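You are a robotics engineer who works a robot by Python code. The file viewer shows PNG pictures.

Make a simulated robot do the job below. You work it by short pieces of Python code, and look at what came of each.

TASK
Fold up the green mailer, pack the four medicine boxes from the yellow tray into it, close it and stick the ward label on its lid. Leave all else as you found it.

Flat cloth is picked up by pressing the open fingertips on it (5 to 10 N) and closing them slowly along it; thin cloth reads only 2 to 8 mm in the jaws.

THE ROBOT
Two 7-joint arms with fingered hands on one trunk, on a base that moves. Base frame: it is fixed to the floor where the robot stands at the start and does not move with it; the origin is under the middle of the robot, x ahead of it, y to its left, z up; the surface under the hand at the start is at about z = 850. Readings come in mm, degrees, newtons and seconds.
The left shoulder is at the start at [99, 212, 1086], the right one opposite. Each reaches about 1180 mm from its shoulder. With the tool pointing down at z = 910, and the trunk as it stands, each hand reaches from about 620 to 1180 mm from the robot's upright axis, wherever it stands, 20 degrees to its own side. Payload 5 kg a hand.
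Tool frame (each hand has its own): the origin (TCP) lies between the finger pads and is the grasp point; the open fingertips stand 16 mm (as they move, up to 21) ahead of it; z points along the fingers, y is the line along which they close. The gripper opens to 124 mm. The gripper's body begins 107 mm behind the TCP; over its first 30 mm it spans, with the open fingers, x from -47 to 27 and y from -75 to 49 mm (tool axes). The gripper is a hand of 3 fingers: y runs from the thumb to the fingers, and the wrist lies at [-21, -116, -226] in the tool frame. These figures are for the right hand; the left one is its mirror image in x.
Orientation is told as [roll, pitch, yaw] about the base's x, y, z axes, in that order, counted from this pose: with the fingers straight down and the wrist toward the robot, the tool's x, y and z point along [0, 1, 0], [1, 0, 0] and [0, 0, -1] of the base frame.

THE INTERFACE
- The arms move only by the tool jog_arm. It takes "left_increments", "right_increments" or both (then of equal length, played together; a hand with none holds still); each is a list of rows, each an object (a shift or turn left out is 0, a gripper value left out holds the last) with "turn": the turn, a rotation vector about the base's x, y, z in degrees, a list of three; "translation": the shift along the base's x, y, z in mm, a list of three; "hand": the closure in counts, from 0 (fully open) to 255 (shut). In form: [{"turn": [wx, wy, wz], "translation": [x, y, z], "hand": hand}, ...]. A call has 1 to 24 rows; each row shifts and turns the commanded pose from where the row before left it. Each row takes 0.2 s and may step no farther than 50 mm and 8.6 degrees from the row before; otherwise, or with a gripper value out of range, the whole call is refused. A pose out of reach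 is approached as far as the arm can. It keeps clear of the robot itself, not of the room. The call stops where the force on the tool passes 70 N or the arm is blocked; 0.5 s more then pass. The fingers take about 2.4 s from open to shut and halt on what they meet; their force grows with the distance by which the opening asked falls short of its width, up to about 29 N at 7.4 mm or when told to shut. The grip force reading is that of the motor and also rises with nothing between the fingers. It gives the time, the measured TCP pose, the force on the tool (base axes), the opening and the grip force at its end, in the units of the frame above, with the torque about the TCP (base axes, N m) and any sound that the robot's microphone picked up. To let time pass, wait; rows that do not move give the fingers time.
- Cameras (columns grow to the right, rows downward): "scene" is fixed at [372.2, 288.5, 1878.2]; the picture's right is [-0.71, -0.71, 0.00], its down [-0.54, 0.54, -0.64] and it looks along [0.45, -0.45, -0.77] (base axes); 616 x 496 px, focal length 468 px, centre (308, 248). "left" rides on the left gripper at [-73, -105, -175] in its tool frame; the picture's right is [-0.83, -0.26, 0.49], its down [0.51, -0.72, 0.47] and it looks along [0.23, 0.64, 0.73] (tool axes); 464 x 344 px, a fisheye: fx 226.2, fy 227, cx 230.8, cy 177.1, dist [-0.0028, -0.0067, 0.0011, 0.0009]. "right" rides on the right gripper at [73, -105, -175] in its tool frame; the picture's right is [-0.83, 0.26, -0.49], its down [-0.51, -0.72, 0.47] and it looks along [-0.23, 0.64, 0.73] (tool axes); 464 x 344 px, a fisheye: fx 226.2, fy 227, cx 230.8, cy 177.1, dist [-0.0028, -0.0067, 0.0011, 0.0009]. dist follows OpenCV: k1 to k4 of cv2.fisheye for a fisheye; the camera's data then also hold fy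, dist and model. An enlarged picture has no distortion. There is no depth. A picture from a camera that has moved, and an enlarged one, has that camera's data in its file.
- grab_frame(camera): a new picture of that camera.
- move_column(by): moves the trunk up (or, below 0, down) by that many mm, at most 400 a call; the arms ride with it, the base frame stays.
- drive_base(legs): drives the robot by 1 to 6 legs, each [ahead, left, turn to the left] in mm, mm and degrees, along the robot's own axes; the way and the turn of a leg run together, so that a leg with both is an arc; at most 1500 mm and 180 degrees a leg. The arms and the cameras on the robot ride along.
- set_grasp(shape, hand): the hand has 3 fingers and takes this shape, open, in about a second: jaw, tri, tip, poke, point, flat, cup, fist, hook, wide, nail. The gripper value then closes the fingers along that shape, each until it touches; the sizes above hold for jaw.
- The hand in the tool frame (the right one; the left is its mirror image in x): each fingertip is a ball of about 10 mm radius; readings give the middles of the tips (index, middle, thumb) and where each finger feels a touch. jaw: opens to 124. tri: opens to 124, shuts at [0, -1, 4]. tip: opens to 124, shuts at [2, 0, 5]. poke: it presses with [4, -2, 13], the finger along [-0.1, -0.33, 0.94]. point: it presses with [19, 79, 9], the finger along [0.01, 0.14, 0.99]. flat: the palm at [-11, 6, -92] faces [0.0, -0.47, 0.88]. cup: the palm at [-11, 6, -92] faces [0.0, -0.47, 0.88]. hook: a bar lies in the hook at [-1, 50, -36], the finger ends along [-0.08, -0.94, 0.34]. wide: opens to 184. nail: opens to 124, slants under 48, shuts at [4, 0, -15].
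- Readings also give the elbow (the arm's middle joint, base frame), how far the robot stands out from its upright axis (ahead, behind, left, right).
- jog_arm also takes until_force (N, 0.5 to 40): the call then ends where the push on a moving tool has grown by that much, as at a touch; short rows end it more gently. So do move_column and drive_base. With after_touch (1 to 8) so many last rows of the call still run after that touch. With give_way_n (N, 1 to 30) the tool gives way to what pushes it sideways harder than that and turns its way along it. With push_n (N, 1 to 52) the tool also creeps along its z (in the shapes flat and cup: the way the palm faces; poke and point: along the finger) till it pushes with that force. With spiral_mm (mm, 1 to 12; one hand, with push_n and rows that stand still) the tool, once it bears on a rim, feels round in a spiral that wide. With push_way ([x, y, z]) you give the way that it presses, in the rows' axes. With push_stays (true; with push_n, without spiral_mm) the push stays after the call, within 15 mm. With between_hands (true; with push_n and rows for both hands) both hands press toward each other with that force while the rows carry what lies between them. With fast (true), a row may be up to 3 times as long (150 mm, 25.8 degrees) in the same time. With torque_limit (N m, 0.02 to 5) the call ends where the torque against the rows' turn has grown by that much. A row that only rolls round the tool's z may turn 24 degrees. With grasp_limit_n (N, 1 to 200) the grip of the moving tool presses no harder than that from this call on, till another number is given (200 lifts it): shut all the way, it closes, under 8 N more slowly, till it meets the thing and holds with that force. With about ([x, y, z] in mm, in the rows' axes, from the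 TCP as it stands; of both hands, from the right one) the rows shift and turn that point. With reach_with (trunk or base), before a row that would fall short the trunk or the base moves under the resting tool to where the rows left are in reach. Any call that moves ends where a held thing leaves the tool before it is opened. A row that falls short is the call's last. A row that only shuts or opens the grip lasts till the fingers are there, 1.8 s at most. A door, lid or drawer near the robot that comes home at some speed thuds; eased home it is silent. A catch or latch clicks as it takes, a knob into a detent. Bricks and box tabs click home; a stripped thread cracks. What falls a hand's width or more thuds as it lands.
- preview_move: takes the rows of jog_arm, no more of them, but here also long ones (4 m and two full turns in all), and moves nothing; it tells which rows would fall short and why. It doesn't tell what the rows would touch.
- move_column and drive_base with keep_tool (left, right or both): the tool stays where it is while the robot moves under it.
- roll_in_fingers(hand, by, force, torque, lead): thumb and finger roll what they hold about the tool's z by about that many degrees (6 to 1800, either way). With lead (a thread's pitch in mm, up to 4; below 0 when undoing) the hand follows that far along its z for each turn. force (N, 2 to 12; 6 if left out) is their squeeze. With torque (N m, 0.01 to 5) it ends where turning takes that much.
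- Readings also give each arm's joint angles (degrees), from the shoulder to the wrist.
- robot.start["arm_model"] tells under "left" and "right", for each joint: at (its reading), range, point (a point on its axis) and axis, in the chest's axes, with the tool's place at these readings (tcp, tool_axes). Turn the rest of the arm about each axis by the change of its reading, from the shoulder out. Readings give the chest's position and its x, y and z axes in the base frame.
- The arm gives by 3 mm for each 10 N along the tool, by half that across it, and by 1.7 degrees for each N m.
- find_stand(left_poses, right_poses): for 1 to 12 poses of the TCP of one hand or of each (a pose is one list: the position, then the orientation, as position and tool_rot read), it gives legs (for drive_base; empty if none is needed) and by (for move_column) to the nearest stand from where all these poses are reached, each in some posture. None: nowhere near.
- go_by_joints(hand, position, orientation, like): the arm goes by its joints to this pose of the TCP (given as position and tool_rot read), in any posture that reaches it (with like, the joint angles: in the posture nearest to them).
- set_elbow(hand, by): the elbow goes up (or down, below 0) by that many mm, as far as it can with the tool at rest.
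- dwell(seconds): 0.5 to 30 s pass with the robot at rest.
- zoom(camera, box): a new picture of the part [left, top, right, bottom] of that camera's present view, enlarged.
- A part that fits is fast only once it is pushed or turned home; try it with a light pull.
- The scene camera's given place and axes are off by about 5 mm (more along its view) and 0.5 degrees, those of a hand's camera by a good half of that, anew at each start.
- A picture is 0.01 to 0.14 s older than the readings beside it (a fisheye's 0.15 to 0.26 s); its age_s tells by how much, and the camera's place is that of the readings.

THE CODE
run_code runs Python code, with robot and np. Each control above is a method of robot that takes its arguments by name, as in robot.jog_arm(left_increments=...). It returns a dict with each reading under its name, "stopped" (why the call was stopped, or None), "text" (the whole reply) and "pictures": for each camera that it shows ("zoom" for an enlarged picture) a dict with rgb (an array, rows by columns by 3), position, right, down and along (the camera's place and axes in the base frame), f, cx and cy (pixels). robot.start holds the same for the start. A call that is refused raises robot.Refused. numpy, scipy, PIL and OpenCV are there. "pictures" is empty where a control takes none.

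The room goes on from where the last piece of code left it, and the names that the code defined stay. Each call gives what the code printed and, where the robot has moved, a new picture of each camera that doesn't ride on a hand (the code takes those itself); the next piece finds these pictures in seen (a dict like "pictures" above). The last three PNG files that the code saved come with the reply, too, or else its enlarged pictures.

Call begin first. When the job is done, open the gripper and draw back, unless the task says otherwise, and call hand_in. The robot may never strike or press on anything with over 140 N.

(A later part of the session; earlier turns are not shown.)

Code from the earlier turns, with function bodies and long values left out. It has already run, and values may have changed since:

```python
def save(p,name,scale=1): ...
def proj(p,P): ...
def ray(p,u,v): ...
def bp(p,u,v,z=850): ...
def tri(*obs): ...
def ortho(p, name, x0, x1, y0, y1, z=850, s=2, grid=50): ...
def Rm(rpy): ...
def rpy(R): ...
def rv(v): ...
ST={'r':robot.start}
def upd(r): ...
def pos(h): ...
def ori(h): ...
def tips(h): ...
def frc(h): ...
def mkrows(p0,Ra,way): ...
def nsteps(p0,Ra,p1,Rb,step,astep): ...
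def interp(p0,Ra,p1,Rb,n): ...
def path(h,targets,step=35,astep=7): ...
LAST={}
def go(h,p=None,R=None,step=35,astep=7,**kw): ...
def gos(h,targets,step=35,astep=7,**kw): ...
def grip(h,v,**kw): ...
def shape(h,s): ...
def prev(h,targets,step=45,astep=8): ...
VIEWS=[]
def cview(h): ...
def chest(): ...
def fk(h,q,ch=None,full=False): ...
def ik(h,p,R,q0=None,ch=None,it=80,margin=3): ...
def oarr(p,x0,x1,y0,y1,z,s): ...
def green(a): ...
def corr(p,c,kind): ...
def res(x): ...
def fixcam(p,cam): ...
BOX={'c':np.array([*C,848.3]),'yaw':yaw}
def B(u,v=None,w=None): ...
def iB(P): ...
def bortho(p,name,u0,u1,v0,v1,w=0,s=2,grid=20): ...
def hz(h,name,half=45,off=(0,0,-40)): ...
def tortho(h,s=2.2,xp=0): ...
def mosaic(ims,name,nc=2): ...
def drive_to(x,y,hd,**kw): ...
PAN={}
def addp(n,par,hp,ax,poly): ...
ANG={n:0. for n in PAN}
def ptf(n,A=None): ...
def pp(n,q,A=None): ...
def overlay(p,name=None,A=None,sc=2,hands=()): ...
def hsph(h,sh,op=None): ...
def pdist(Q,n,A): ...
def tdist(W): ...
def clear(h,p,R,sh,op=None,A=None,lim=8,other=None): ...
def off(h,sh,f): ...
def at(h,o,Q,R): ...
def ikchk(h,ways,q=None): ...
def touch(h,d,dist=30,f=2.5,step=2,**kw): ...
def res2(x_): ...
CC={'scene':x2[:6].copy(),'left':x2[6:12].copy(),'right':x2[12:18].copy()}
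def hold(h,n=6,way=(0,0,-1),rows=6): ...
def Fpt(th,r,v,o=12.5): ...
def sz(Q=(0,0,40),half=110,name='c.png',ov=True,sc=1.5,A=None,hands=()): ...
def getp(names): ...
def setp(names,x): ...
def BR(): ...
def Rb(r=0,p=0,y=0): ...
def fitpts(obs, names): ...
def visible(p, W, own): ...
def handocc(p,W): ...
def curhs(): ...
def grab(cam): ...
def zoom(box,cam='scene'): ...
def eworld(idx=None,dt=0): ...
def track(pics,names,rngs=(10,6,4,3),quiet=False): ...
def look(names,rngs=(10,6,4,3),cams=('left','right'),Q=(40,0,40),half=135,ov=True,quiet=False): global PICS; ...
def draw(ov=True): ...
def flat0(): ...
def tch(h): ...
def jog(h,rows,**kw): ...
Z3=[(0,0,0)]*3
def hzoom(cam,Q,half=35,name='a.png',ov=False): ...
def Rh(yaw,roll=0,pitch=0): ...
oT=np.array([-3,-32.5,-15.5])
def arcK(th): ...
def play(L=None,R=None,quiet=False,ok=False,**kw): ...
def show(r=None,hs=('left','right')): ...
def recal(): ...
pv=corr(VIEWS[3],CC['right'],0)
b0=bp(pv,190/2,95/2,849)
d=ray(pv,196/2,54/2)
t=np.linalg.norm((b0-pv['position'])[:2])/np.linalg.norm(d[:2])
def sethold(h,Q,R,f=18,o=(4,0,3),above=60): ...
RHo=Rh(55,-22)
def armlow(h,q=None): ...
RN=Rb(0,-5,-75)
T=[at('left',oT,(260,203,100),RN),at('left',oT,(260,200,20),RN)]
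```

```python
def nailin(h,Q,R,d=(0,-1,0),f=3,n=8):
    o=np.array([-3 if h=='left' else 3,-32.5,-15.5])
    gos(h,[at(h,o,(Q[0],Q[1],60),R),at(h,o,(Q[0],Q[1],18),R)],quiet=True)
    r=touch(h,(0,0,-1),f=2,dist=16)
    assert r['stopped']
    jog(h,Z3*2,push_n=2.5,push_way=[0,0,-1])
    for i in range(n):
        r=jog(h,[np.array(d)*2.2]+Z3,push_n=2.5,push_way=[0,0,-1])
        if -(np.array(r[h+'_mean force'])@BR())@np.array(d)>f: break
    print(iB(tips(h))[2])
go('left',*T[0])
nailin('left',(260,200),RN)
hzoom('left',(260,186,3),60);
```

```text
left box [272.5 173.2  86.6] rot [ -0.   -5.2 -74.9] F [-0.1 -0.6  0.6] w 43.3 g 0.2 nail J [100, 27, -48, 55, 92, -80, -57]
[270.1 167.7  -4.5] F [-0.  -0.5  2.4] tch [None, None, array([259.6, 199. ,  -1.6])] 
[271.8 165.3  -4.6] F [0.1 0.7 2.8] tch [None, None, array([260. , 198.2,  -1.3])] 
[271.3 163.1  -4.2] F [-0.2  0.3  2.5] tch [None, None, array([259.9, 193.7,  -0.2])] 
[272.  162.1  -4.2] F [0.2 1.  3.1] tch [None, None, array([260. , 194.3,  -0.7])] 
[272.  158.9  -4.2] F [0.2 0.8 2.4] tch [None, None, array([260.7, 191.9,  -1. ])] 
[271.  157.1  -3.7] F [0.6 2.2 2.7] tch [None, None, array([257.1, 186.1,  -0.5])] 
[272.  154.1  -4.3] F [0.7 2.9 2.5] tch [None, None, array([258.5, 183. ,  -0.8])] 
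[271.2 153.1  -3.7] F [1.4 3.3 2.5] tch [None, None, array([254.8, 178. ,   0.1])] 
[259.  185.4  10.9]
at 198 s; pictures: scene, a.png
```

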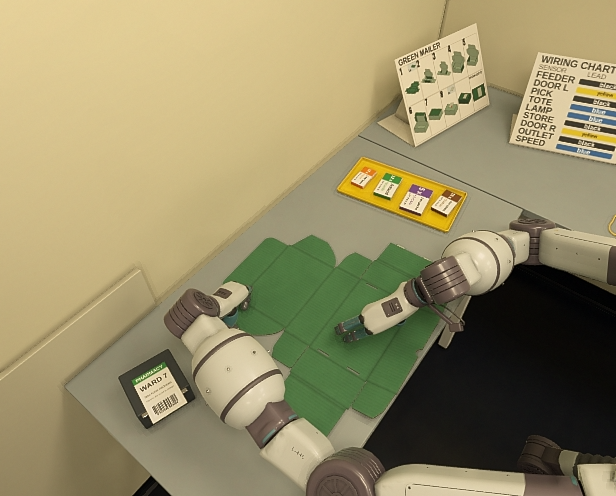

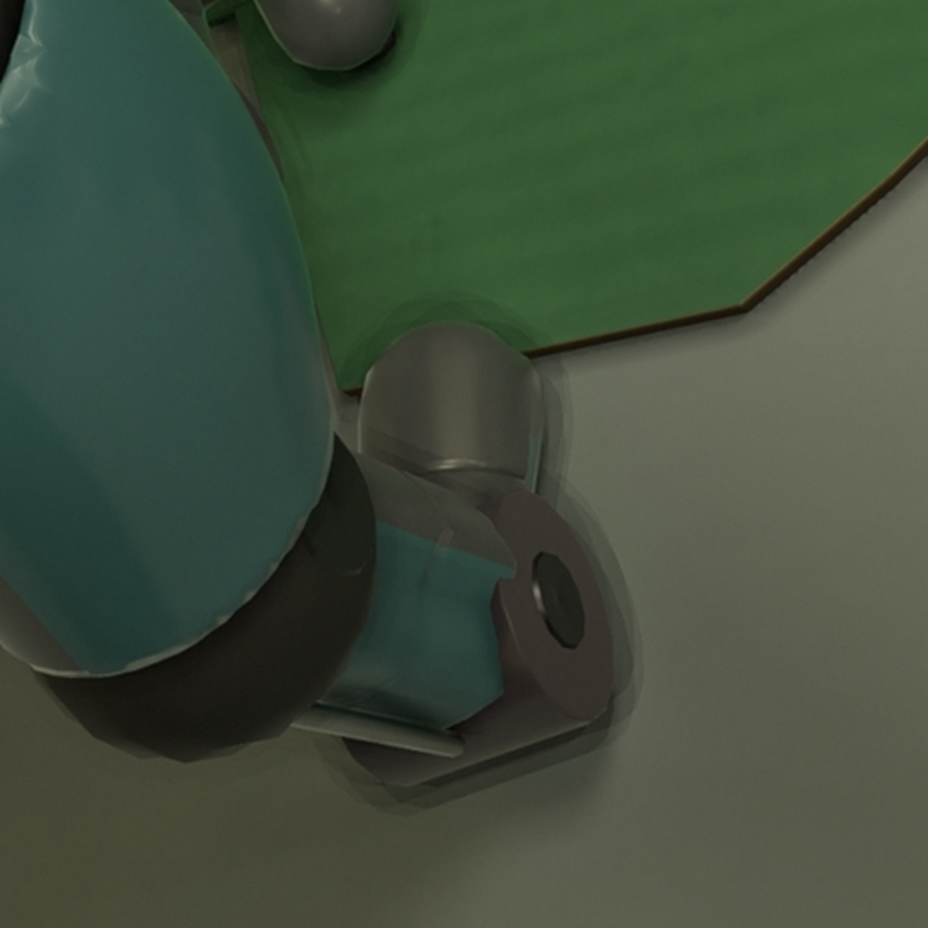

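```python
track([sz(name=None,half=135),grab('left')],['x','y','yaw'])
N0=np.array([257,184,-1.]);pN=pos('left');RN0=ori('left');oN=(B(N0)-pN)@RN0
def wK(th,dv=0):
    A=arcK(th);Rl=BR()@rv([0,-(th+A['lid']),0])@BR().T@RN0
    return at('left',oN,pp('DL',N0,A)+[0,dv,0],Rl)
play(L=[wK(t) for t in[0.3,0.8,1.5,2.5,4,6,8,10,12,14,16,18,20,20,20,20]],push_n=2,push_way=(BR()@[0,-1,0]).tolist())
print(tch('left'),LAST['r'].get('left_mean force'))
ANG.update(arcK(20));look(['x','y','yaw','K','lid','DL','T'],Q=(100,0,60))
```

```text
{'x': 710.4, 'y': -239.2, 'yaw': 10.6} n 843 med 0.29
left box [243.7 148.5  93.4] rot [ 30.4 -12.3 -78.6] F [-1.   0.5  0.5] w 45.0 g 0.0 nail J [85, 38, -43, 88, 79, -55, -57]
None [0.13, 0.16, 0.11]
{'x': 711.0, 'y': -238.3, 'yaw': 9.9, 'K': 1.2, 'lid': 38.5, 'DL': 30.1, 'T': -2.6} n 848 med 0.3
at 206 s; pictures: scene, a.png, b.png, c.png
```

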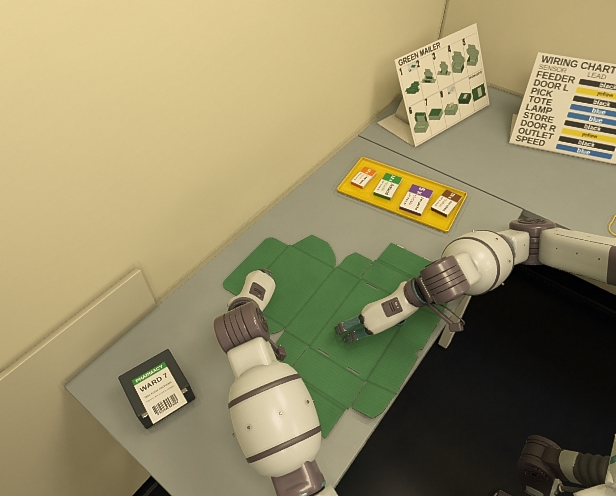

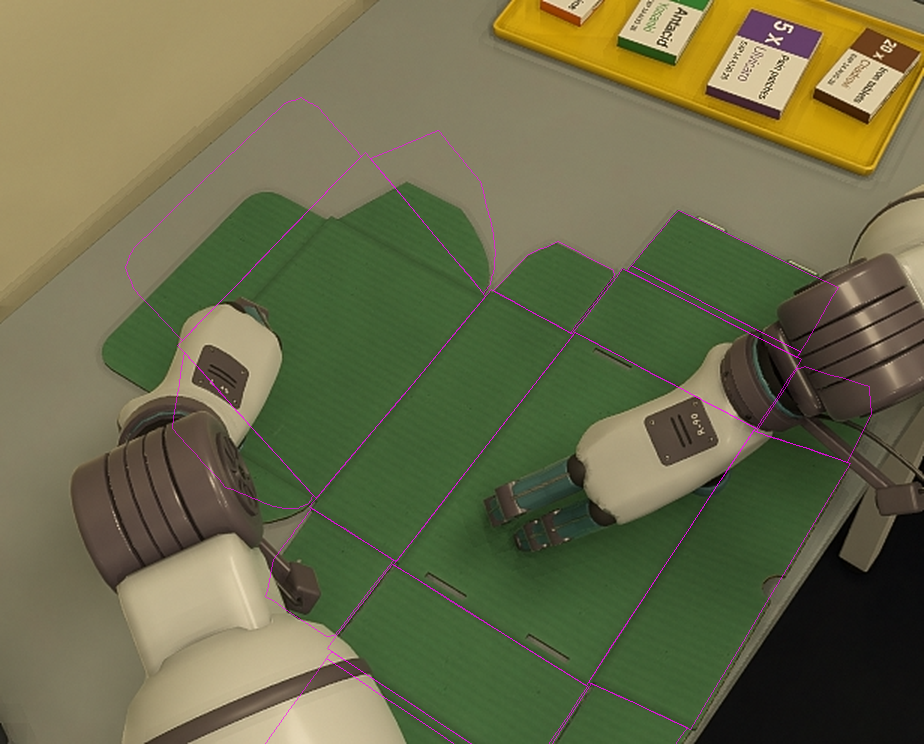

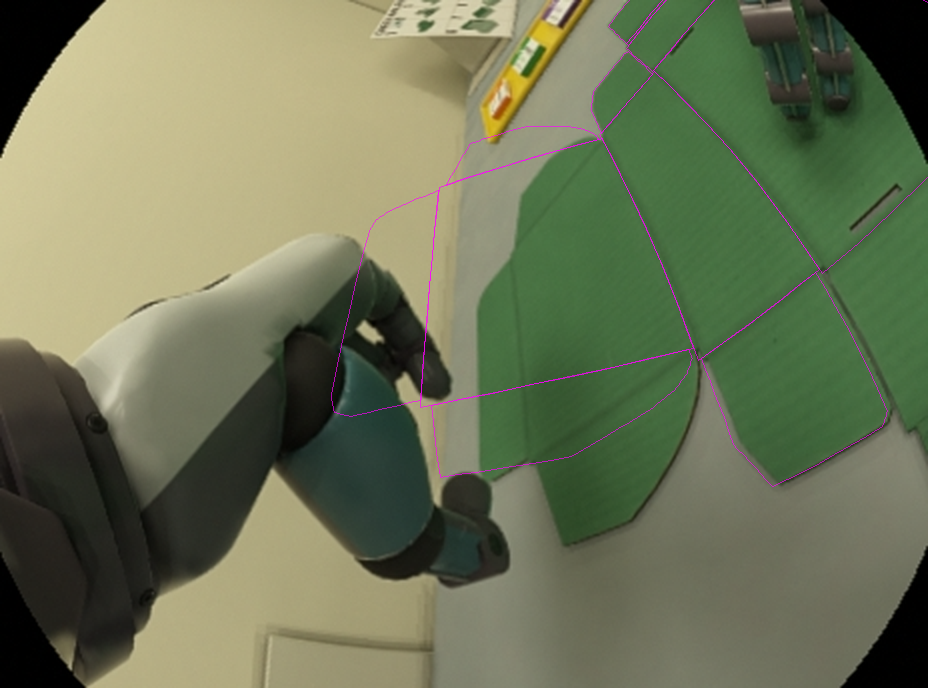

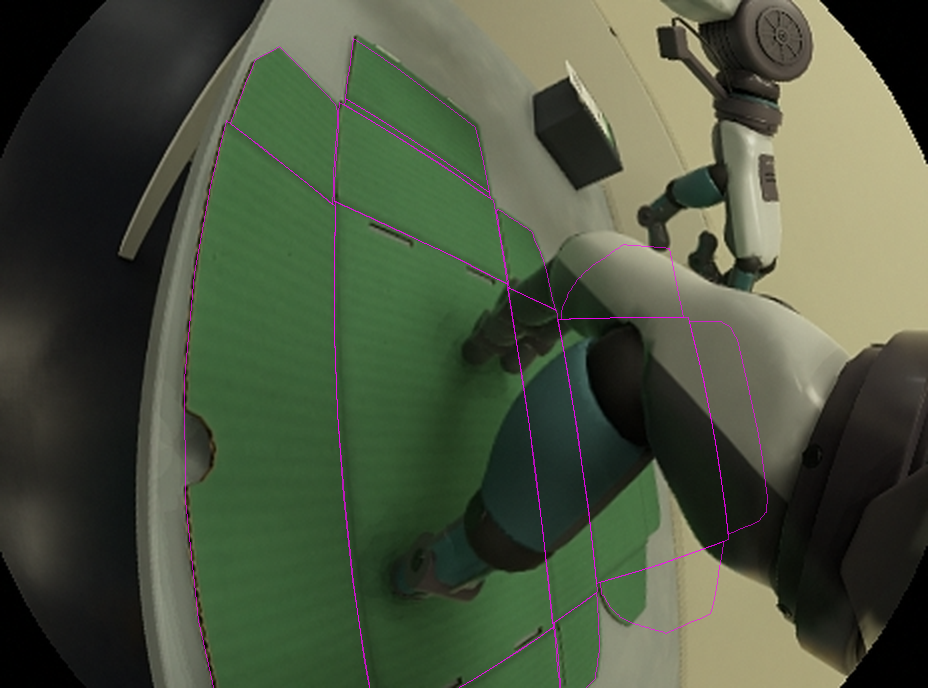

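```python
ANG.update({'K':0,'lid':0,'DL':0,'T':0});track(PICS,['x','y','yaw','F','K','lid','DL'])
def armclear(h,q,A=None):
    pts=fk(h,q,full=True)[2];ts=np.linspace(0,0.85,10)
    W=np.array([pts[4]*(1-t)+pts[5]*t for t in ts]+[pts[3]]);rad=np.r_[np.interp(ts,[0,0.25,0.55,0.85],[45,70,78,50]),70];Q=iB(W)
    d={n:float((pdist(Q,n,A)-rad).min()) for n in PAN};n=min(d,key=d.get)
    return n,round(d[n]),'tab',round(float((tdist(W)-rad).min()))
def tilted(t):
    # put BOX/ANG as if base tilted about the back crease by t
    import copy;b=copy.deepcopy(BOX);hk=B(79.5,0,0);BOX['pitch']=t;BOX['c']=hk-BR()@np.array([79.5,0,0]);return b
A0=dict(ANG)
oL=np.array([15.9,129.0,-23.])
for yw,ro in((90,0),(90,15),(80,15)):
    w=at('right',(4,0,3),(128,0,10),Rh(yw,ro));q,e,_=ik('right',*w);print(yw,ro,q,e)
    for t in(45,55,65):
        b=tilted(t);A={'K':t,'F':23};c={k:v for k,v in clear('right',*w,'jaw',A=A,lim=15).items() if not k.startswith(('table','K:','lid:'))};print('  ',t,c,armclear('right',q,A));BOX.clear();BOX.update(b)
def tiltpt(t,r,v,F=22):
    q=Fpt(F,r,v)-[79.5,0,0];return rv([0,t,0])@q+[79.5,0,0]
WT=[at('left',oL,(-185,10,12),Rb(0,-22,-50))]+[at('left',oL,tiltpt(t,70,0),Rb(0,-22+t*0.2,-50+t*.3)) for t in(0,20,40,55)]
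ikchk('left',WT);print([iB(w[0]+w[1]@oL) for w in WT])
```

```text
{'x': 710.9, 'y': -238.3, 'yaw': 10.1, 'F': 18.5, 'K': 0.9, 'lid': -1.3, 'DL': -0.1} n 1061 med 0.28
90 0 [ 94.9  27.7 -62.3  81.1  90.5 -73.2 -44.3] 1.4210854715202004e-13
   45 {} ('IR', 25, 'tab', 49)
   55 {} ('FeR', 3, 'tab', 40)
   65 {} ('FeR', -26, 'tab', 33)
90 15 [ 97.8  22.7 -63.8  67.4 101.1 -82.2 -45.3] 3.410605131648481e-13
   45 {} ('IR', 36, 'tab', 63)
   55 {} ('IR', 13, 'tab', 54)
   65 {} ('IR', -7, 'tab', 47)
80 15 [ 95.   25.2 -60.8  73.   96.1 -77.6 -34.6] 2.6812987050722663e-13
   45 {} ('IR', 23, 'tab', 47)
   55 {} ('IR', -1, 'tab', 38)
   65 {} ('IR', -17, 'tab', 31)
[ 17  66 -29 141  25 -33  19] 85.8 7.5
[ 26  62 -33 141  31 -37  16] 49.3 4.4
[ 35  61 -29 141  34 -56  26] 139.2 13.5
[ 61  56 -37 141  43 -74  38] 122.7 13.4
[ 84  54 -51 141  50 -80  48] 68.6 7.9
[array([-185.,   10.,   12.]), array([-149.1,   -0. ,   14.6]), array([-130.3,    0. ,   91.9]), array([-86.2,  -0. , 158.1]), array([-39.6,   0. , 195.6])]
at 206 s; pictures: none, as the robot has not moved
```

```python
def chest_at(u,v,col,hd=0):
    f=np.interp(col,[0,120,280],[79,58,28]);z=np.interp(col,[0,120,280],[1098,1207,1360]);pt=np.interp(col,[0,120,280],[36.2,30.2,22])
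    Rz=rv([0,0,BOX['yaw']+hd]);p=B(u,v,0)+Rz@[f,0,0];p[2]=z;return p,Rz@rv([0,pt,0])
print(chest(),chest_at(*iB([60.4,-376.4,851])[:2],120,12-BOX['yaw']))
def armclear(h,q,A=None,ch=None):
    pts=fk(h,q,ch,full=True)[2];ts=np.linspace(0,0.85,10)
    W=np.array([pts[4]*(1-t)+pts[5]*t for t in ts]+[pts[3]]);rad=np.r_[np.interp(ts,[0,0.25,0.55,0.85],[45,70,78,50]),70];Q=iB(W)
    d={n:float((pdist(Q,n,A)-rad).min()) for n in PAN};n=min(d,key=d.get)
    return n,round(d[n]),'tab',round(float((tdist(W)-rad).min()))
for u,col in((-760,120),(-760,260),(-820,120),(-820,260)):
    ch=chest_at(u,-20,col);print(u,col)
    w=at('right',(4,0,3),(128,0,10),Rh(90,10));q,e,_=ik('right',*w,ch=ch)
    b=tilted(48);print(' R',q,round(e),armclear('right',q,{'K':48,'F':23},ch));BOX.clear();BOX.update(b)
    q=ST['r']['left_joint angles']
    for w in WT:
        q,e,_=ik('left',*w,q,ch=ch,it=40);print('  L',q.round(),round(e))
```

```text
(array([ 124.5, -363.5, 1206.9]), array([[ 0.8, -0.2,  0.5],
       [ 0.2,  1. ,  0.1],
       [-0.5,  0. ,  0.9]])) (array([ 117.1, -364.3, 1207. ]), array([[ 0.8, -0.2,  0.5],
       [ 0.2,  1. ,  0.1],
       [-0.5,  0. ,  0.9]]))
-760 120
 R [103.6   8.6 -60.2  38.4  96.  -85.2 -62.7] 0 ('FeR', -13, 'tab', 89)
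  L [ 33.  61. -33. 139.  40. -36.  11.] 0
  L [ 39.  57. -36. 135.  43. -38.   9.] 0
  L [ 49.  54. -33. 141.  43. -57.  21.] 6
  L [ 67.  51. -39. 141.  47. -72.  31.] 0
  L [ 83.  50. -47. 135.  51. -77.  38.] 0
-760 260
 R [ 91.9   0.4 -55.2  19.3  89.3 -80.6 -77.6] 24 ('FeR', 13, 'tab', 122)
  L [ 24.  54. -40. 123.  40. -25.  -1.] 0
  L [ 30.  51. -42. 120.  43. -27.  -2.] 0
  L [ 31.  48. -35. 129.  36. -46.  10.] 0
  L [ 42.  45. -35. 132.  36. -63.  19.] 0
  L [ 54.  43. -39. 129.  38. -71.  26.] 0
-820 120
 R [107.4   0.3 -52.3  19.3  88.  -87.7 -72.7] 30 ('FeR', -22, 'tab', 101)
  L [ 41.  57. -36. 132.  47. -38.   5.] 0
  L [ 47.  54. -38. 128.  50. -40.   3.] 0
  L [ 55.  51. -36. 134.  47. -57.  17.] 0
  L [ 71.  48. -40. 132.  49. -70.  27.] 0
  L [ 85.  47. -48. 127.  52. -75.  33.] 0
-820 260
 R [ 92.5   0.6 -56.   19.3  89.2 -80.4 -77.7] 79 ('FeR', 3, 'tab', 128)
  L [ 32.  51. -43. 116.  49. -26.  -7.] 0
  L [ 37.  49. -44. 113.  51. -28.  -9.] 0
  L [ 38.  46. -37. 122.  41. -46.   6.] 0
  L [ 48.  43. -37. 124.  40. -61.  16.] 0
  L [ 59.  40. -41. 121.  40. -69.  22.] 0
at 206 s; pictures: none, as the robot has not moved
```

```python
for u,col in((-660,200),(-660,270),(-690,270)):
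    ch=chest_at(u,-20,col);print(u,col)
    for vv in(0,-35):
        w=at('right',(4,0,3),(128,vv,10),Rh(90,10));q,e,_=ik('right',*w,ch=ch)
        b=tilted(48);print(' R',q,round(e),armclear('right',q,{'K':48,'F':23},ch));BOX.clear();BOX.update(b)
    q=ST['r']['left_joint angles']
    for w in WT:
        q,e,_=ik('left',*w,q,ch=ch,it=40);print('  L',q.round(),round(e))
```

```text
-660 200
 R [ 89.2  19.  -63.3  62.7  95.  -77.5 -52.8] 0 ('FeR', 24, 'tab', 91)
 R [ 88.9  21.9 -62.9  63.9  96.2 -78.4 -54.4] 0 ('FeR', 40, 'tab', 91)
  L [ 11.  60. -32. 139.  24. -27.  13.] 0
  L [ 19.  58. -35. 137.  28. -30.  12.] 0
  L [ 23.  55. -30. 141.  28. -50.  20.] 58
  L [ 40.  51. -32. 141.  33. -70.  29.] 80
  L [ 58.  49. -40. 141.  38. -79.  38.] 45
-660 270
 R [ 82.7  15.1 -62.1  53.6  92.9 -76.  -60.1] 0 ('FeR', 23, 'tab', 104)
 R [ 82.3  18.  -61.7  54.9  93.9 -76.9 -61.4] 0 ('FeR', 35, 'tab', 104)
  L [  9.  56. -36. 130.  25. -22.   7.] 0
  L [ 16.  55. -39. 128.  28. -24.   6.] 0
  L [ 16.  51. -32. 139.  26. -44.  15.] 0
  L [ 29.  47. -32. 141.  28. -64.  22.] 21
  L [ 42.  45. -36. 141.  31. -75.  29.] 4
-690 270
 R [ 85.   10.6 -60.6  43.2  92.7 -77.6 -65.5] 0 ('FeR', 18, 'tab', 108)
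 R [ 84.6  13.5 -60.4  44.8  93.6 -78.6 -66.6] 0 ('FeR', 27, 'tab', 108)
  L [ 13.  55. -37. 128.  30. -23.   4.] 0
  L [ 20.  54. -40. 125.  33. -25.   3.] 0
  L [ 21.  50. -32. 136.  29. -44.  13.] 0
  L [ 32.  46. -33. 140.  30. -63.  21.] 0
  L [ 45.  44. -37. 138.  33. -73.  28.] 0
at 206 s; pictures: none, as the robot has not moved
```

```python
jog('right',[(0,0,8),(0,0,20),(0,0,30)])
go('left',*at('left',oT,(100,280,150),Rb(0,-10,-60)),quiet=True)
r=upd(robot.move_column(by=140));show(r);print(r['chest position'],r['chest axes'],r['trunk travel left (down, up)'])
t=B(-685,-20,0);drive_to(t[0],t[1],11)
shape('left','flat')
sethold('right',(126,-25),Rh(90,8),f=16,above=80);show()
T=[at('left',oL,(-60,150,200),Rb(0,-15,-50)),at('left',oL,(-185,20,90),Rb(0,-22,-50)),at('left',oL,(-180,5,14),Rb(0,-22,-50))]
prev('left',T)
look(['x','y','yaw','F'])
```

```text
[-20.4   2.7  74. ] F [ 0.7  0.7 -0.4] tch None 
left box [120.4 252.6 279.9] rot [  0.  -10.  -59.9] F [-0.1  0.5  1.2] w 45.0 g 0.0 nail J [67, 41, -29, 85, 85, -80, -36]
right box [-19.3   2.1 211.1] rot [-22.   -1.3  56.9] F [ 0.4 -0.2  0.4] w 117.2 g 0.1 jaw J [62, 29, -50, 121, 36, -85, 3]
[77.3, -372.4, 1351.9] [[0.9483, 0.1975, -0.2484], [-0.2039, 0.979, -0.0001], [0.2432, 0.0507, 0.9687]] [-530.0, 33.0]
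left box [102.7 240.4 281.7] rot [ -0.1 -10.  -60.9] F [-0.7 -0.1 -0.1] w 45.0 g 0.1 nail J [67, 41, -30, 85, 85, -80, -36]
right box [-39.7  -7.8 213.6] rot [-22.   -1.6  56. ] F [ 0.1  0.2 -0.1] w 117.2 g 0.1 jaw J [62, 29, -50, 121, 36, -85, 3]
[40.5, -372.8, 10.9] [55.0, -375.1, 1352.5] [835.0, 260.0, 604.0, 511.0]
left box [102.7 240.3 281.7] rot [ -0.1 -10.  -60.9] F [-0.4 -0.  -0.3] w 119.2 g 0.0 flat J [67, 41, -30, 85, 85, -80, -36]
[[-14.8, 116.3, -27.2], [15.2, 129.0, -21.5], [-58.5, 66.4, -57.8]]
[130.3 -24.   17.8] F [-0.6 -2.9 13. ] tch [None, array([149.3,  50.5,   2.7]), None] 
left box [100.9 241.3 282.8] rot [  0.  -10.  -60.9] F [-0.8  0.5  0.2] w 0.0 g 0.1 flat J [67, 41, -30, 85, 85, -80, -36]
right box [130.3 -24.   17.8] rot [ 7.1 -2.1 90. ] F [-0.4 -4.3 16.7] w 117.2 g 0.0 jaw J [72, 12, -46, 46, 82, -81, -68]
every row is in reach
left fingertips at the last pose, as now bent (base frame): [[505.0, -283.0, 867.0], [536.0, -268.0, 866.0], [439.0, -274.0, 874.0]]
{'x': 709.8, 'y': -240.1, 'yaw': 10.4, 'F': 18.7} n 1469 med 0.27
at 225 s; pictures: scene, a.png, b.png, c.png
```

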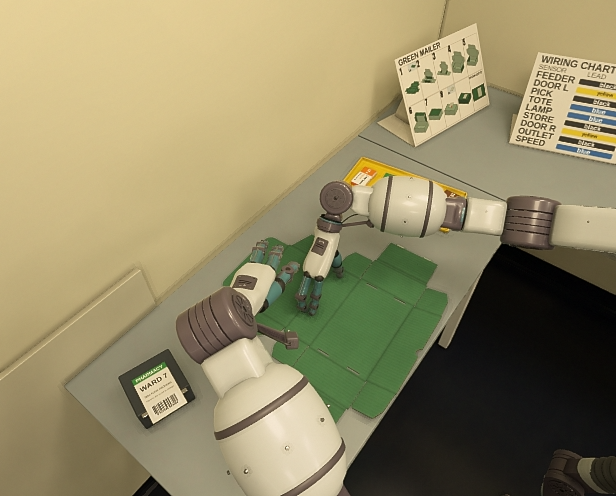

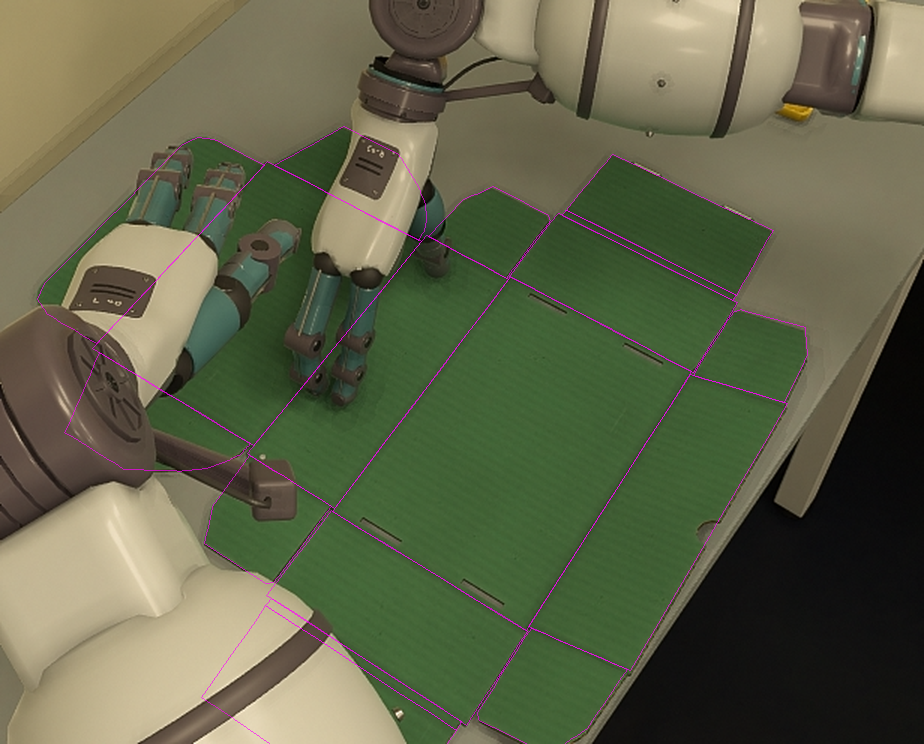

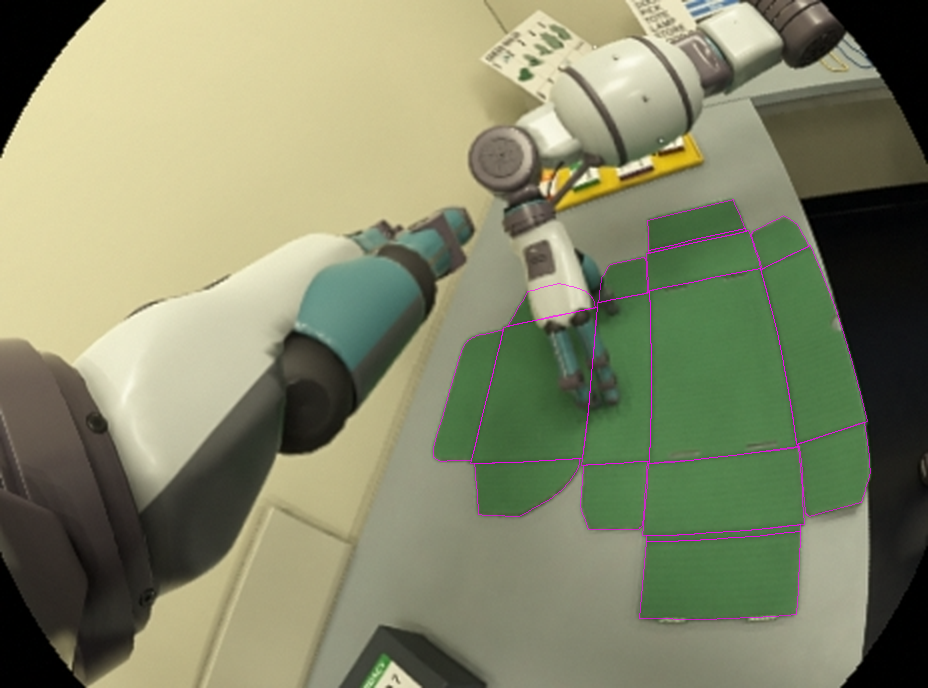

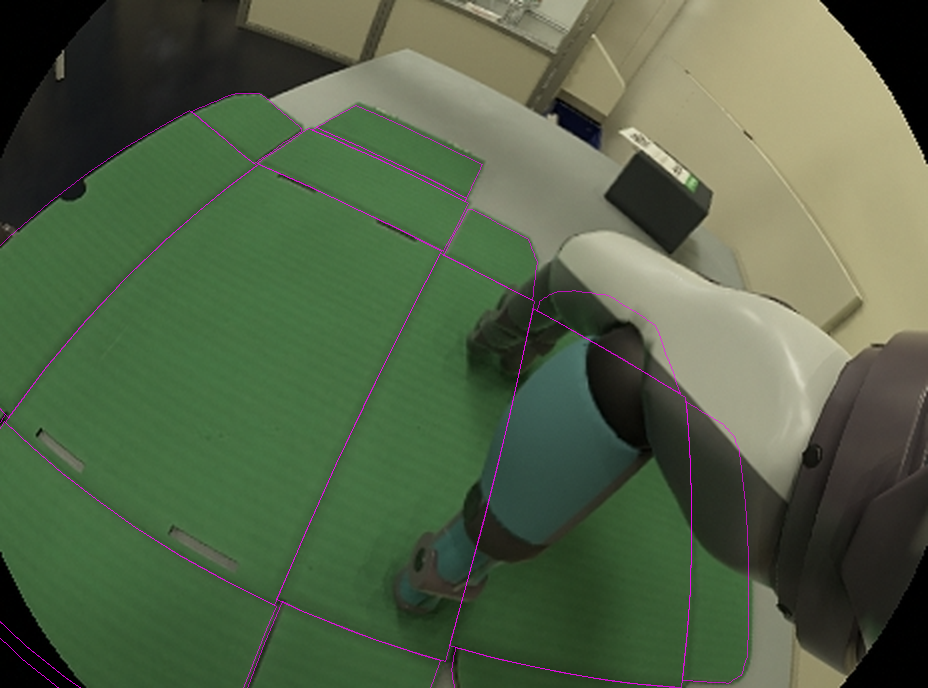

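```python
jog('right',[(0,0,8),(0,0,15)])
sethold('right',(108,-25),Rh(90,-3,-1.8),f=16,above=35)
b=tilted(55);print(armclear('right',ST['r']['right_joint angles'],{'K':55,'F':25}),{k:v for k,v in clear('right',pos('right'),ori('right'),'jaw',A={'K':55,'F':25},lim=15).items() if not k.startswith(('table','K:','lid:'))});BOX.clear();BOX.update(b)
oL=np.array([15.5,129.0,-22.])
RL=Rb(0,-20,-45)
print(clear('left',*at('left',oL,(-150,-10,11),RL),'flat'))
T=[at('left',oL,(-60,150,200),Rb(0,-15,-50)),at('left',oL,(-185,20,90),RL),at('left',oL,(-182,-5,12),RL)]
gos('left',T);print(iB(tips('left')))
go('left',*at('left',oL,(-151,-22,11),RL),step=6);print(iB(tips('left')),tch('left'))
sz((-140,0,10),50,'a.png',hands=['left']);
```

```text
[131.2 -23.7  32.1] F [-0.4 -0.8 -0.1] tch None 
[112.9 -25.6  14.9] F [-0.2 -1.8 14.1] tch [array([104.6,  41.3,   2. ]), array([123.8,  50.5,   1.9]), array([ 108.7, -106.3,    2.2])] 
('FeR', -32, 'tab', 83) {}
{'F:md2': 3.5, 'F:md3': 3.5, 'F:mdT': 7.6, 'table:md2': 5.1, 'table:md3': 1.1, 'table:mdT': -2.9}
left box [-273.6   63.1  -53.9] rot [ -0.  -19.7 -45.2] F [0.  0.  0.8] w 0.0 g 0.0 flat J [-3, 39, -25, 129, 31, -37, -8]
[[-213.8  -21.7   14.1]
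 [-182.1   -8.1   13.2]
 [-278.9   -5.5   24. ]]
left box [-240.9   48.8  -54.2] rot [  0.2 -20.  -45.2] F [-1.   0.2 -1.1] w 0.0 g 0.1 flat J [2, 37, -27, 127, 32, -39, -8]
[[-181.5  -35.8   14.3]
 [-149.7  -22.2   13.5]
 [-246.6  -19.7   23.8]] [None, array([-153. ,  -10.7,   27.5]), None]
at 242 s; pictures: scene, a.png
```

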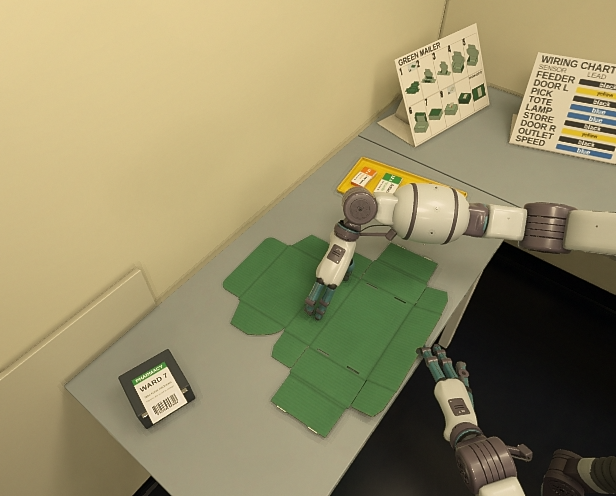

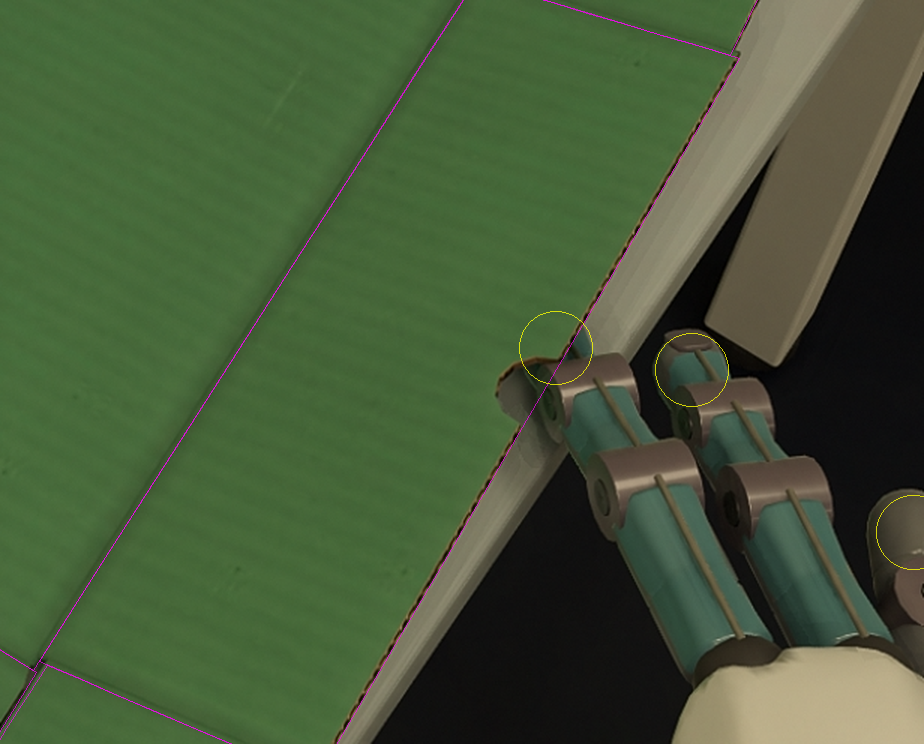

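```python
for t in(40,45,50):
    b=tilted(t);print(t,armclear('right',ST['r']['right_joint angles'],{'K':t,'F':25}));BOX.clear();BOX.update(b)
B0=dict(BOX);B0['c']=BOX['c'].copy()
def wt(t,r,v,F): return at('left',oL,tiltpt(t,r,v,F),Rb(0,-20+t*0.2,-45+t*.3))
ways=[at('left',oL,(-153,-32,11),RL),at('left',oL,(-151,-36,14),RL)]
for t in np.arange(2,41,2): ways.append(wt(t,np.interp(t,[0,20],[71,64]),-36,np.interp(t,[0,19],[20,25])))
play(L=ways)
r=upd(robot.dwell(seconds=1));print(r['left_mean force'],r['right_mean force'])
tilted(40);ANG['K']=40;ANG['F']=25
look(['x','y','z','yaw','pitch','F','K','lid'],Q=(0,0,80))
```

```text
40 ('FeR', 8, 'tab', 98)
45 ('FeR', -5, 'tab', 93)
50 ('FeR', -19, 'tab', 88)
left box [-191.6   16.8  106.9] rot [  0.2 -12.2 -32.8] F [-0.5 -0.7 -0.4] w 0.0 g 0.0 flat J [18, 22, -25, 138, 19, -81, 8]
[-1.48, -0.84, -0.8] [1.07, -1.24, 14.58]
{'x': 731.2, 'y': -234.0, 'z': 903.6, 'yaw': 10.2, 'pitch': 41.4, 'F': 23.2, 'K': 43.2, 'lid': -2.5} n 1238 med 0.26
at 252 s; pictures: scene, a.png, b.png, c.png
```

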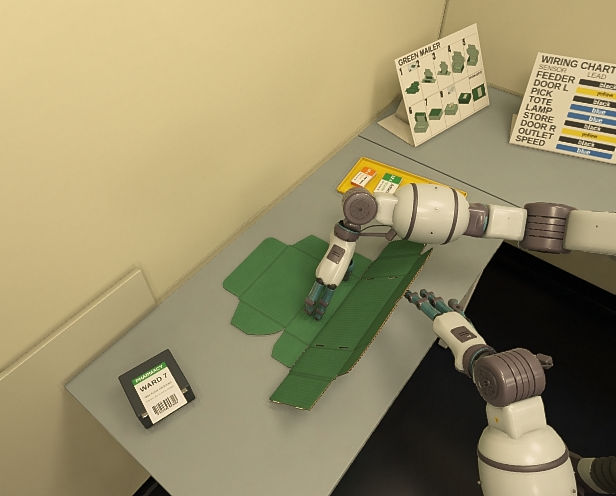

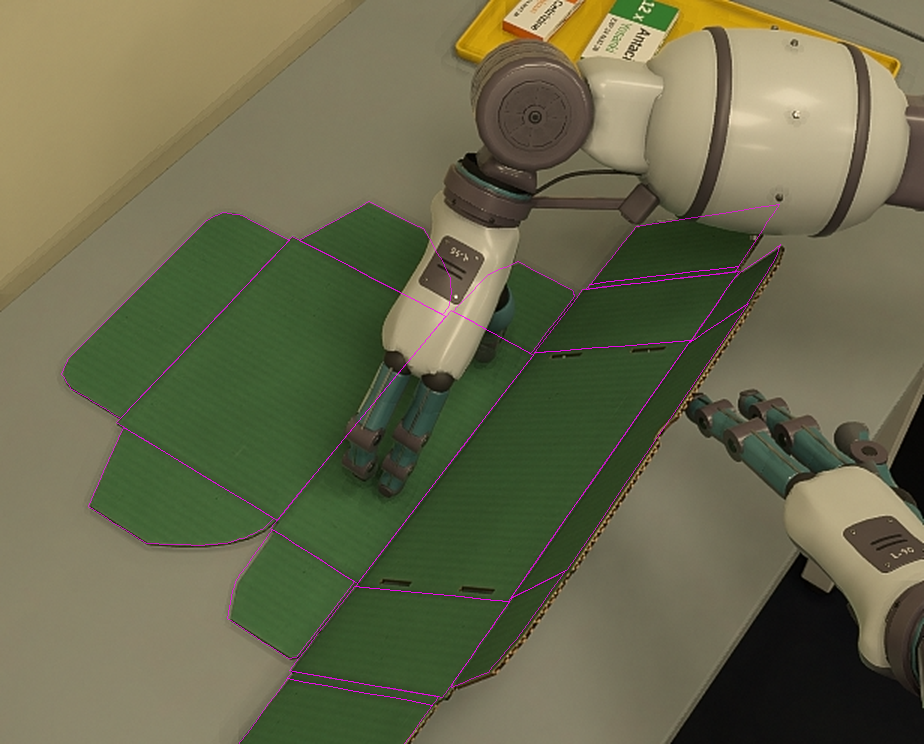

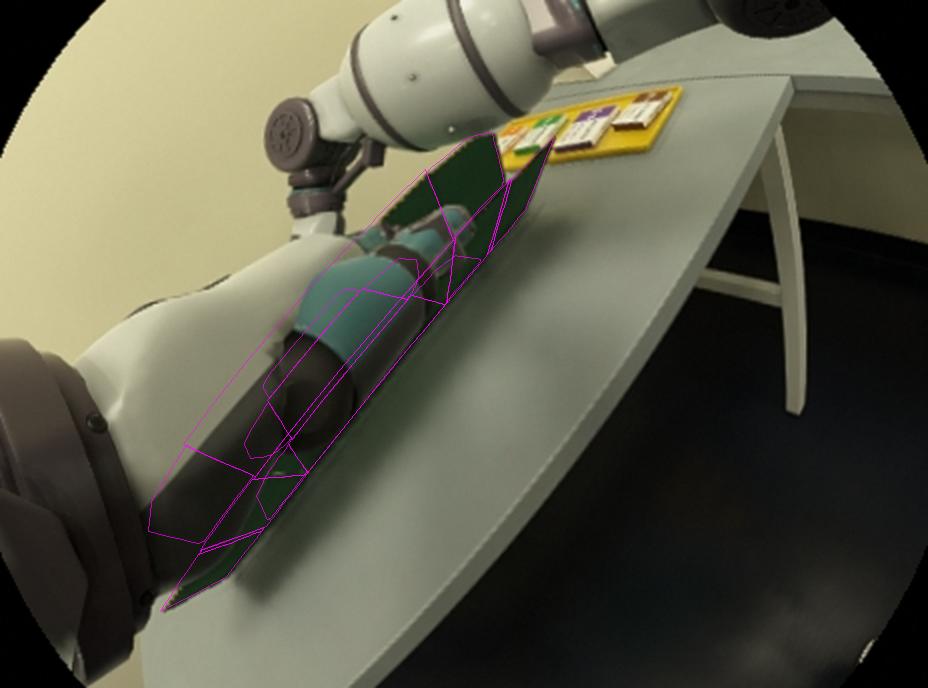

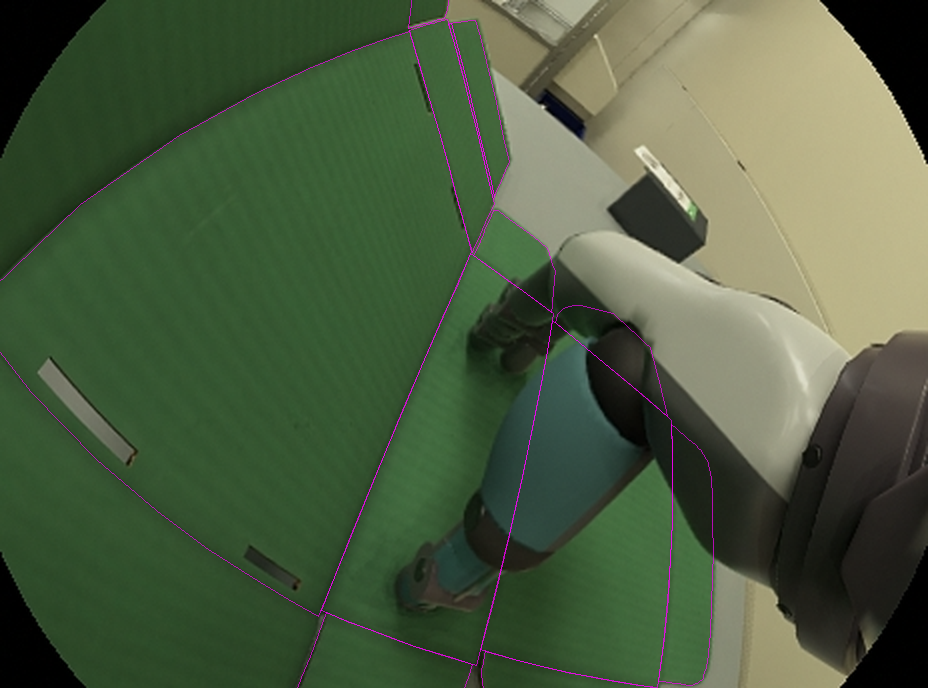

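```python
BOX.clear();BOX.update(B0);BOX['c']=B0['c'].copy()
play(L=[wt(t,64,-36,25) for t in(42,43,40,36,32,28,24,20,16)],quiet=True)
go('left',*at('left',oL,(-215,-10,60),RL))
jog('right',[(0,0,2)]*4+[(0,0,3)]*6+[(-2,0,6)]*6+[(-5,0,15)]*3)
ANG.update({'K':22,'F':18.5,'lid':0})
look(['x','y','yaw','F','K','lid'],rngs=(15,10,6,4,3),Q=(60,0,40))
```

```text
left box [-307.4   58.    -6.4] rot [ -0.4 -20.3 -44.8] F [-0.8 -0.8 -0.2] w 0.0 g 0.1 flat J [-8, 39, -22, 138, 29, -42, -5]
[ 85.3 -25.8 113.8] F [-0.4  0.3  0.1] tch None 
{'x': 711.5, 'y': -239.4, 'yaw': 10.3, 'F': 12.4, 'K': -2.2, 'lid': 41.5} n 529 med 0.24
at 262 s; pictures: scene, a.png, b.png, c.png
```

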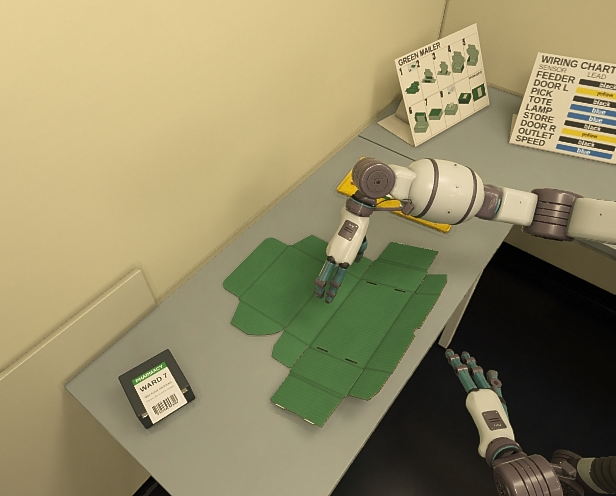

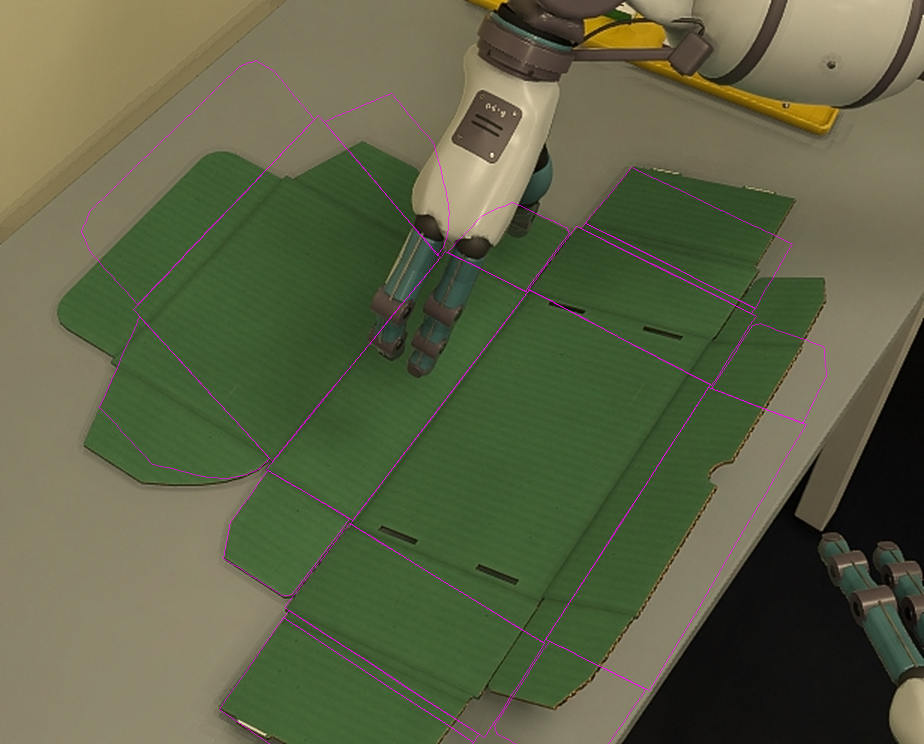

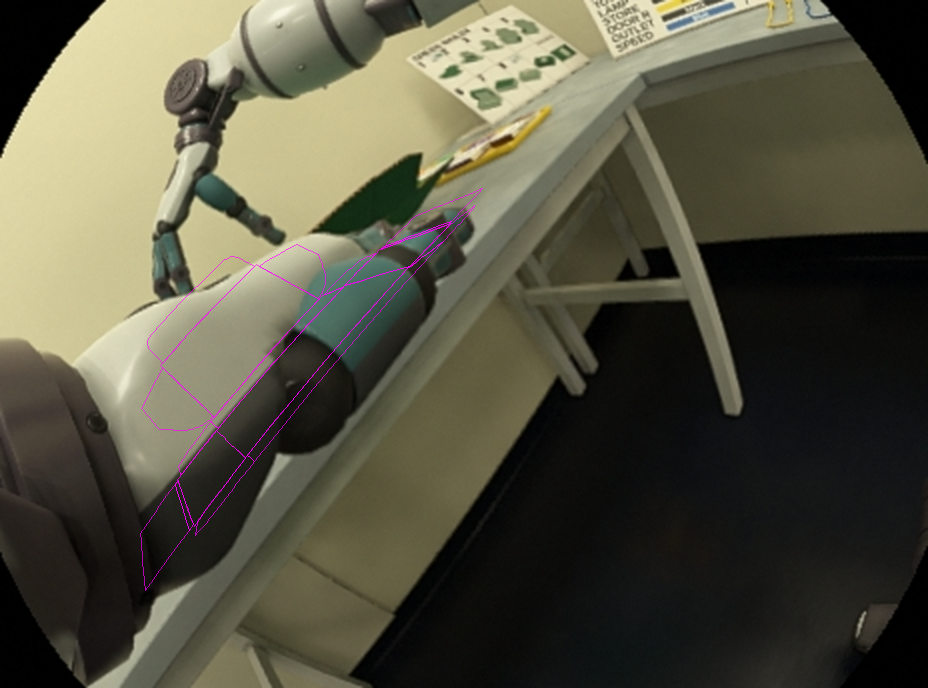

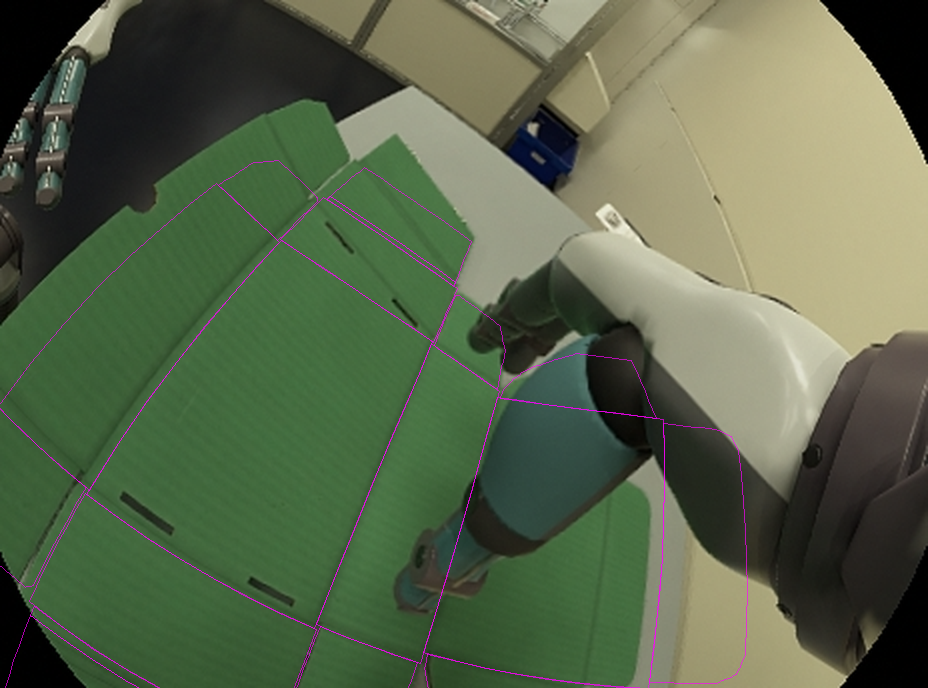

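```python
BOX.clear();BOX.update(B0);BOX['c']=B0['c'].copy();tilted(21);ANG.update({'K':21,'lid':0,'F':18.5})
track(PICS,['x','y','z','yaw','pitch','F','K','lid']);draw()
TILT=BOX['pitch']
def untilt():
    hk=B(79.5,0,0);BOX['pitch']=0;BOX['roll']=0;BOX['c']=hk-BR()@np.array([79.5,0,0]);print('hinge z',hk[2]);BOX['c'][2]=850.8
untilt();print(BOX)
shape('right','point')
oR=np.array([19,79.5,0.])
RL=Rb(0,-16,-80)
T=[at('left',oL,(-230,200,130),Rb(0,-16,-50)),at('left',oL,(-100,340,90),RL),at('left',oL,(-15,320,40),RL),at('left',oL,(-12,305,11),RL),at('left',oL,(-8,268,11),RL)]
prev('left',T);ikchk('left',T)
for w in T: 
    q=ik('left',*w)[0];b=tilted(TILT);print(clear('left',*w,'flat'),armclear('left',q));BOX.clear();BOX.update(b)
```

```text
{'x': 715.7, 'y': -237.4, 'z': 879.3, 'yaw': 10.3, 'pitch': 20.2, 'F': 16.5, 'K': 20.8, 'lid': -1.2} n 1255 med 0.26
hinge z 851.8941878962855
{'c': array([ 710.9, -238.3,  850.8]), 'yaw': 10.284816708197887, 'pitch': 0, 'roll': 0}
right box [ 83.8 -27.3 113.7] rot [-2.9 -1.9 90.2] F [ 0.7 -0.5  0. ] w 0.3 g 0.1 point J [66, 22, -44, 78, 77, -81, -54]
[[18.3, 78.4, -1.3], [-13.9, -9.0, -66.9], [23.8, 40.8, -32.9]]
every row is in reach
left fingertips at the last pose, as now bent (base frame): [[620.0, 24.0, 867.0], [654.0, 22.0, 865.0], [568.0, 64.0, 881.0]]
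[-30  53  22 136  82 -45 -38] 0.0 0.0
[ 23  59 -10  86 113 -80 -85] 0.0 0.0
[ 38  50 -21  70 106 -82 -89] 0.0 0.0
[ 38  48 -22  69 105 -81 -91] 0.0 0.0
[ 38  47 -22  72 104 -78 -87] 0.0 0.0
{} ('FeL', 396, 'tab', 339)
{} ('IL', 351, 'tab', 154)
{'table:ix3': 6.0, 'table:ixT': 2.9, 'table:md2': 7.9, 'table:md3': 3.4, 'table:mdT': -1.1} ('IL', 286, 'tab', 87)
{'table:th1': 2.2, 'table:th2': -2.1, 'table:th3': -4.6, 'table:thT': -7.1, 'table:ix1': -1.1, 'table:ix2': -10.2, 'table:ix3': -10.0, 'table:ixT': -9.5, 'table:md1': -1.6, 'table:md2': -10.2, 'table:md3': -10.0, 'table:mdT': -9.5} ('IL', 264, 'tab', 61)
{'IL:md2': 3.3, 'IL:md3': 6.0, 'table:th1': 2.2, 'table:th2': -2.1, 'table:th3': -4.6, 'table:thT': -7.1, 'table:ix1': -1.1, 'table:ix2': -10.2, 'table:ix3': -10.0, 'table:ixT': -9.5, 'table:md1': -1.6, 'table:md2': -10.2, 'table:md3': -10.0, 'table:mdT': -9.5} ('IL', 235, 'tab', 58)
at 264 s; pictures: scene, a.png, b.png, c.png
```

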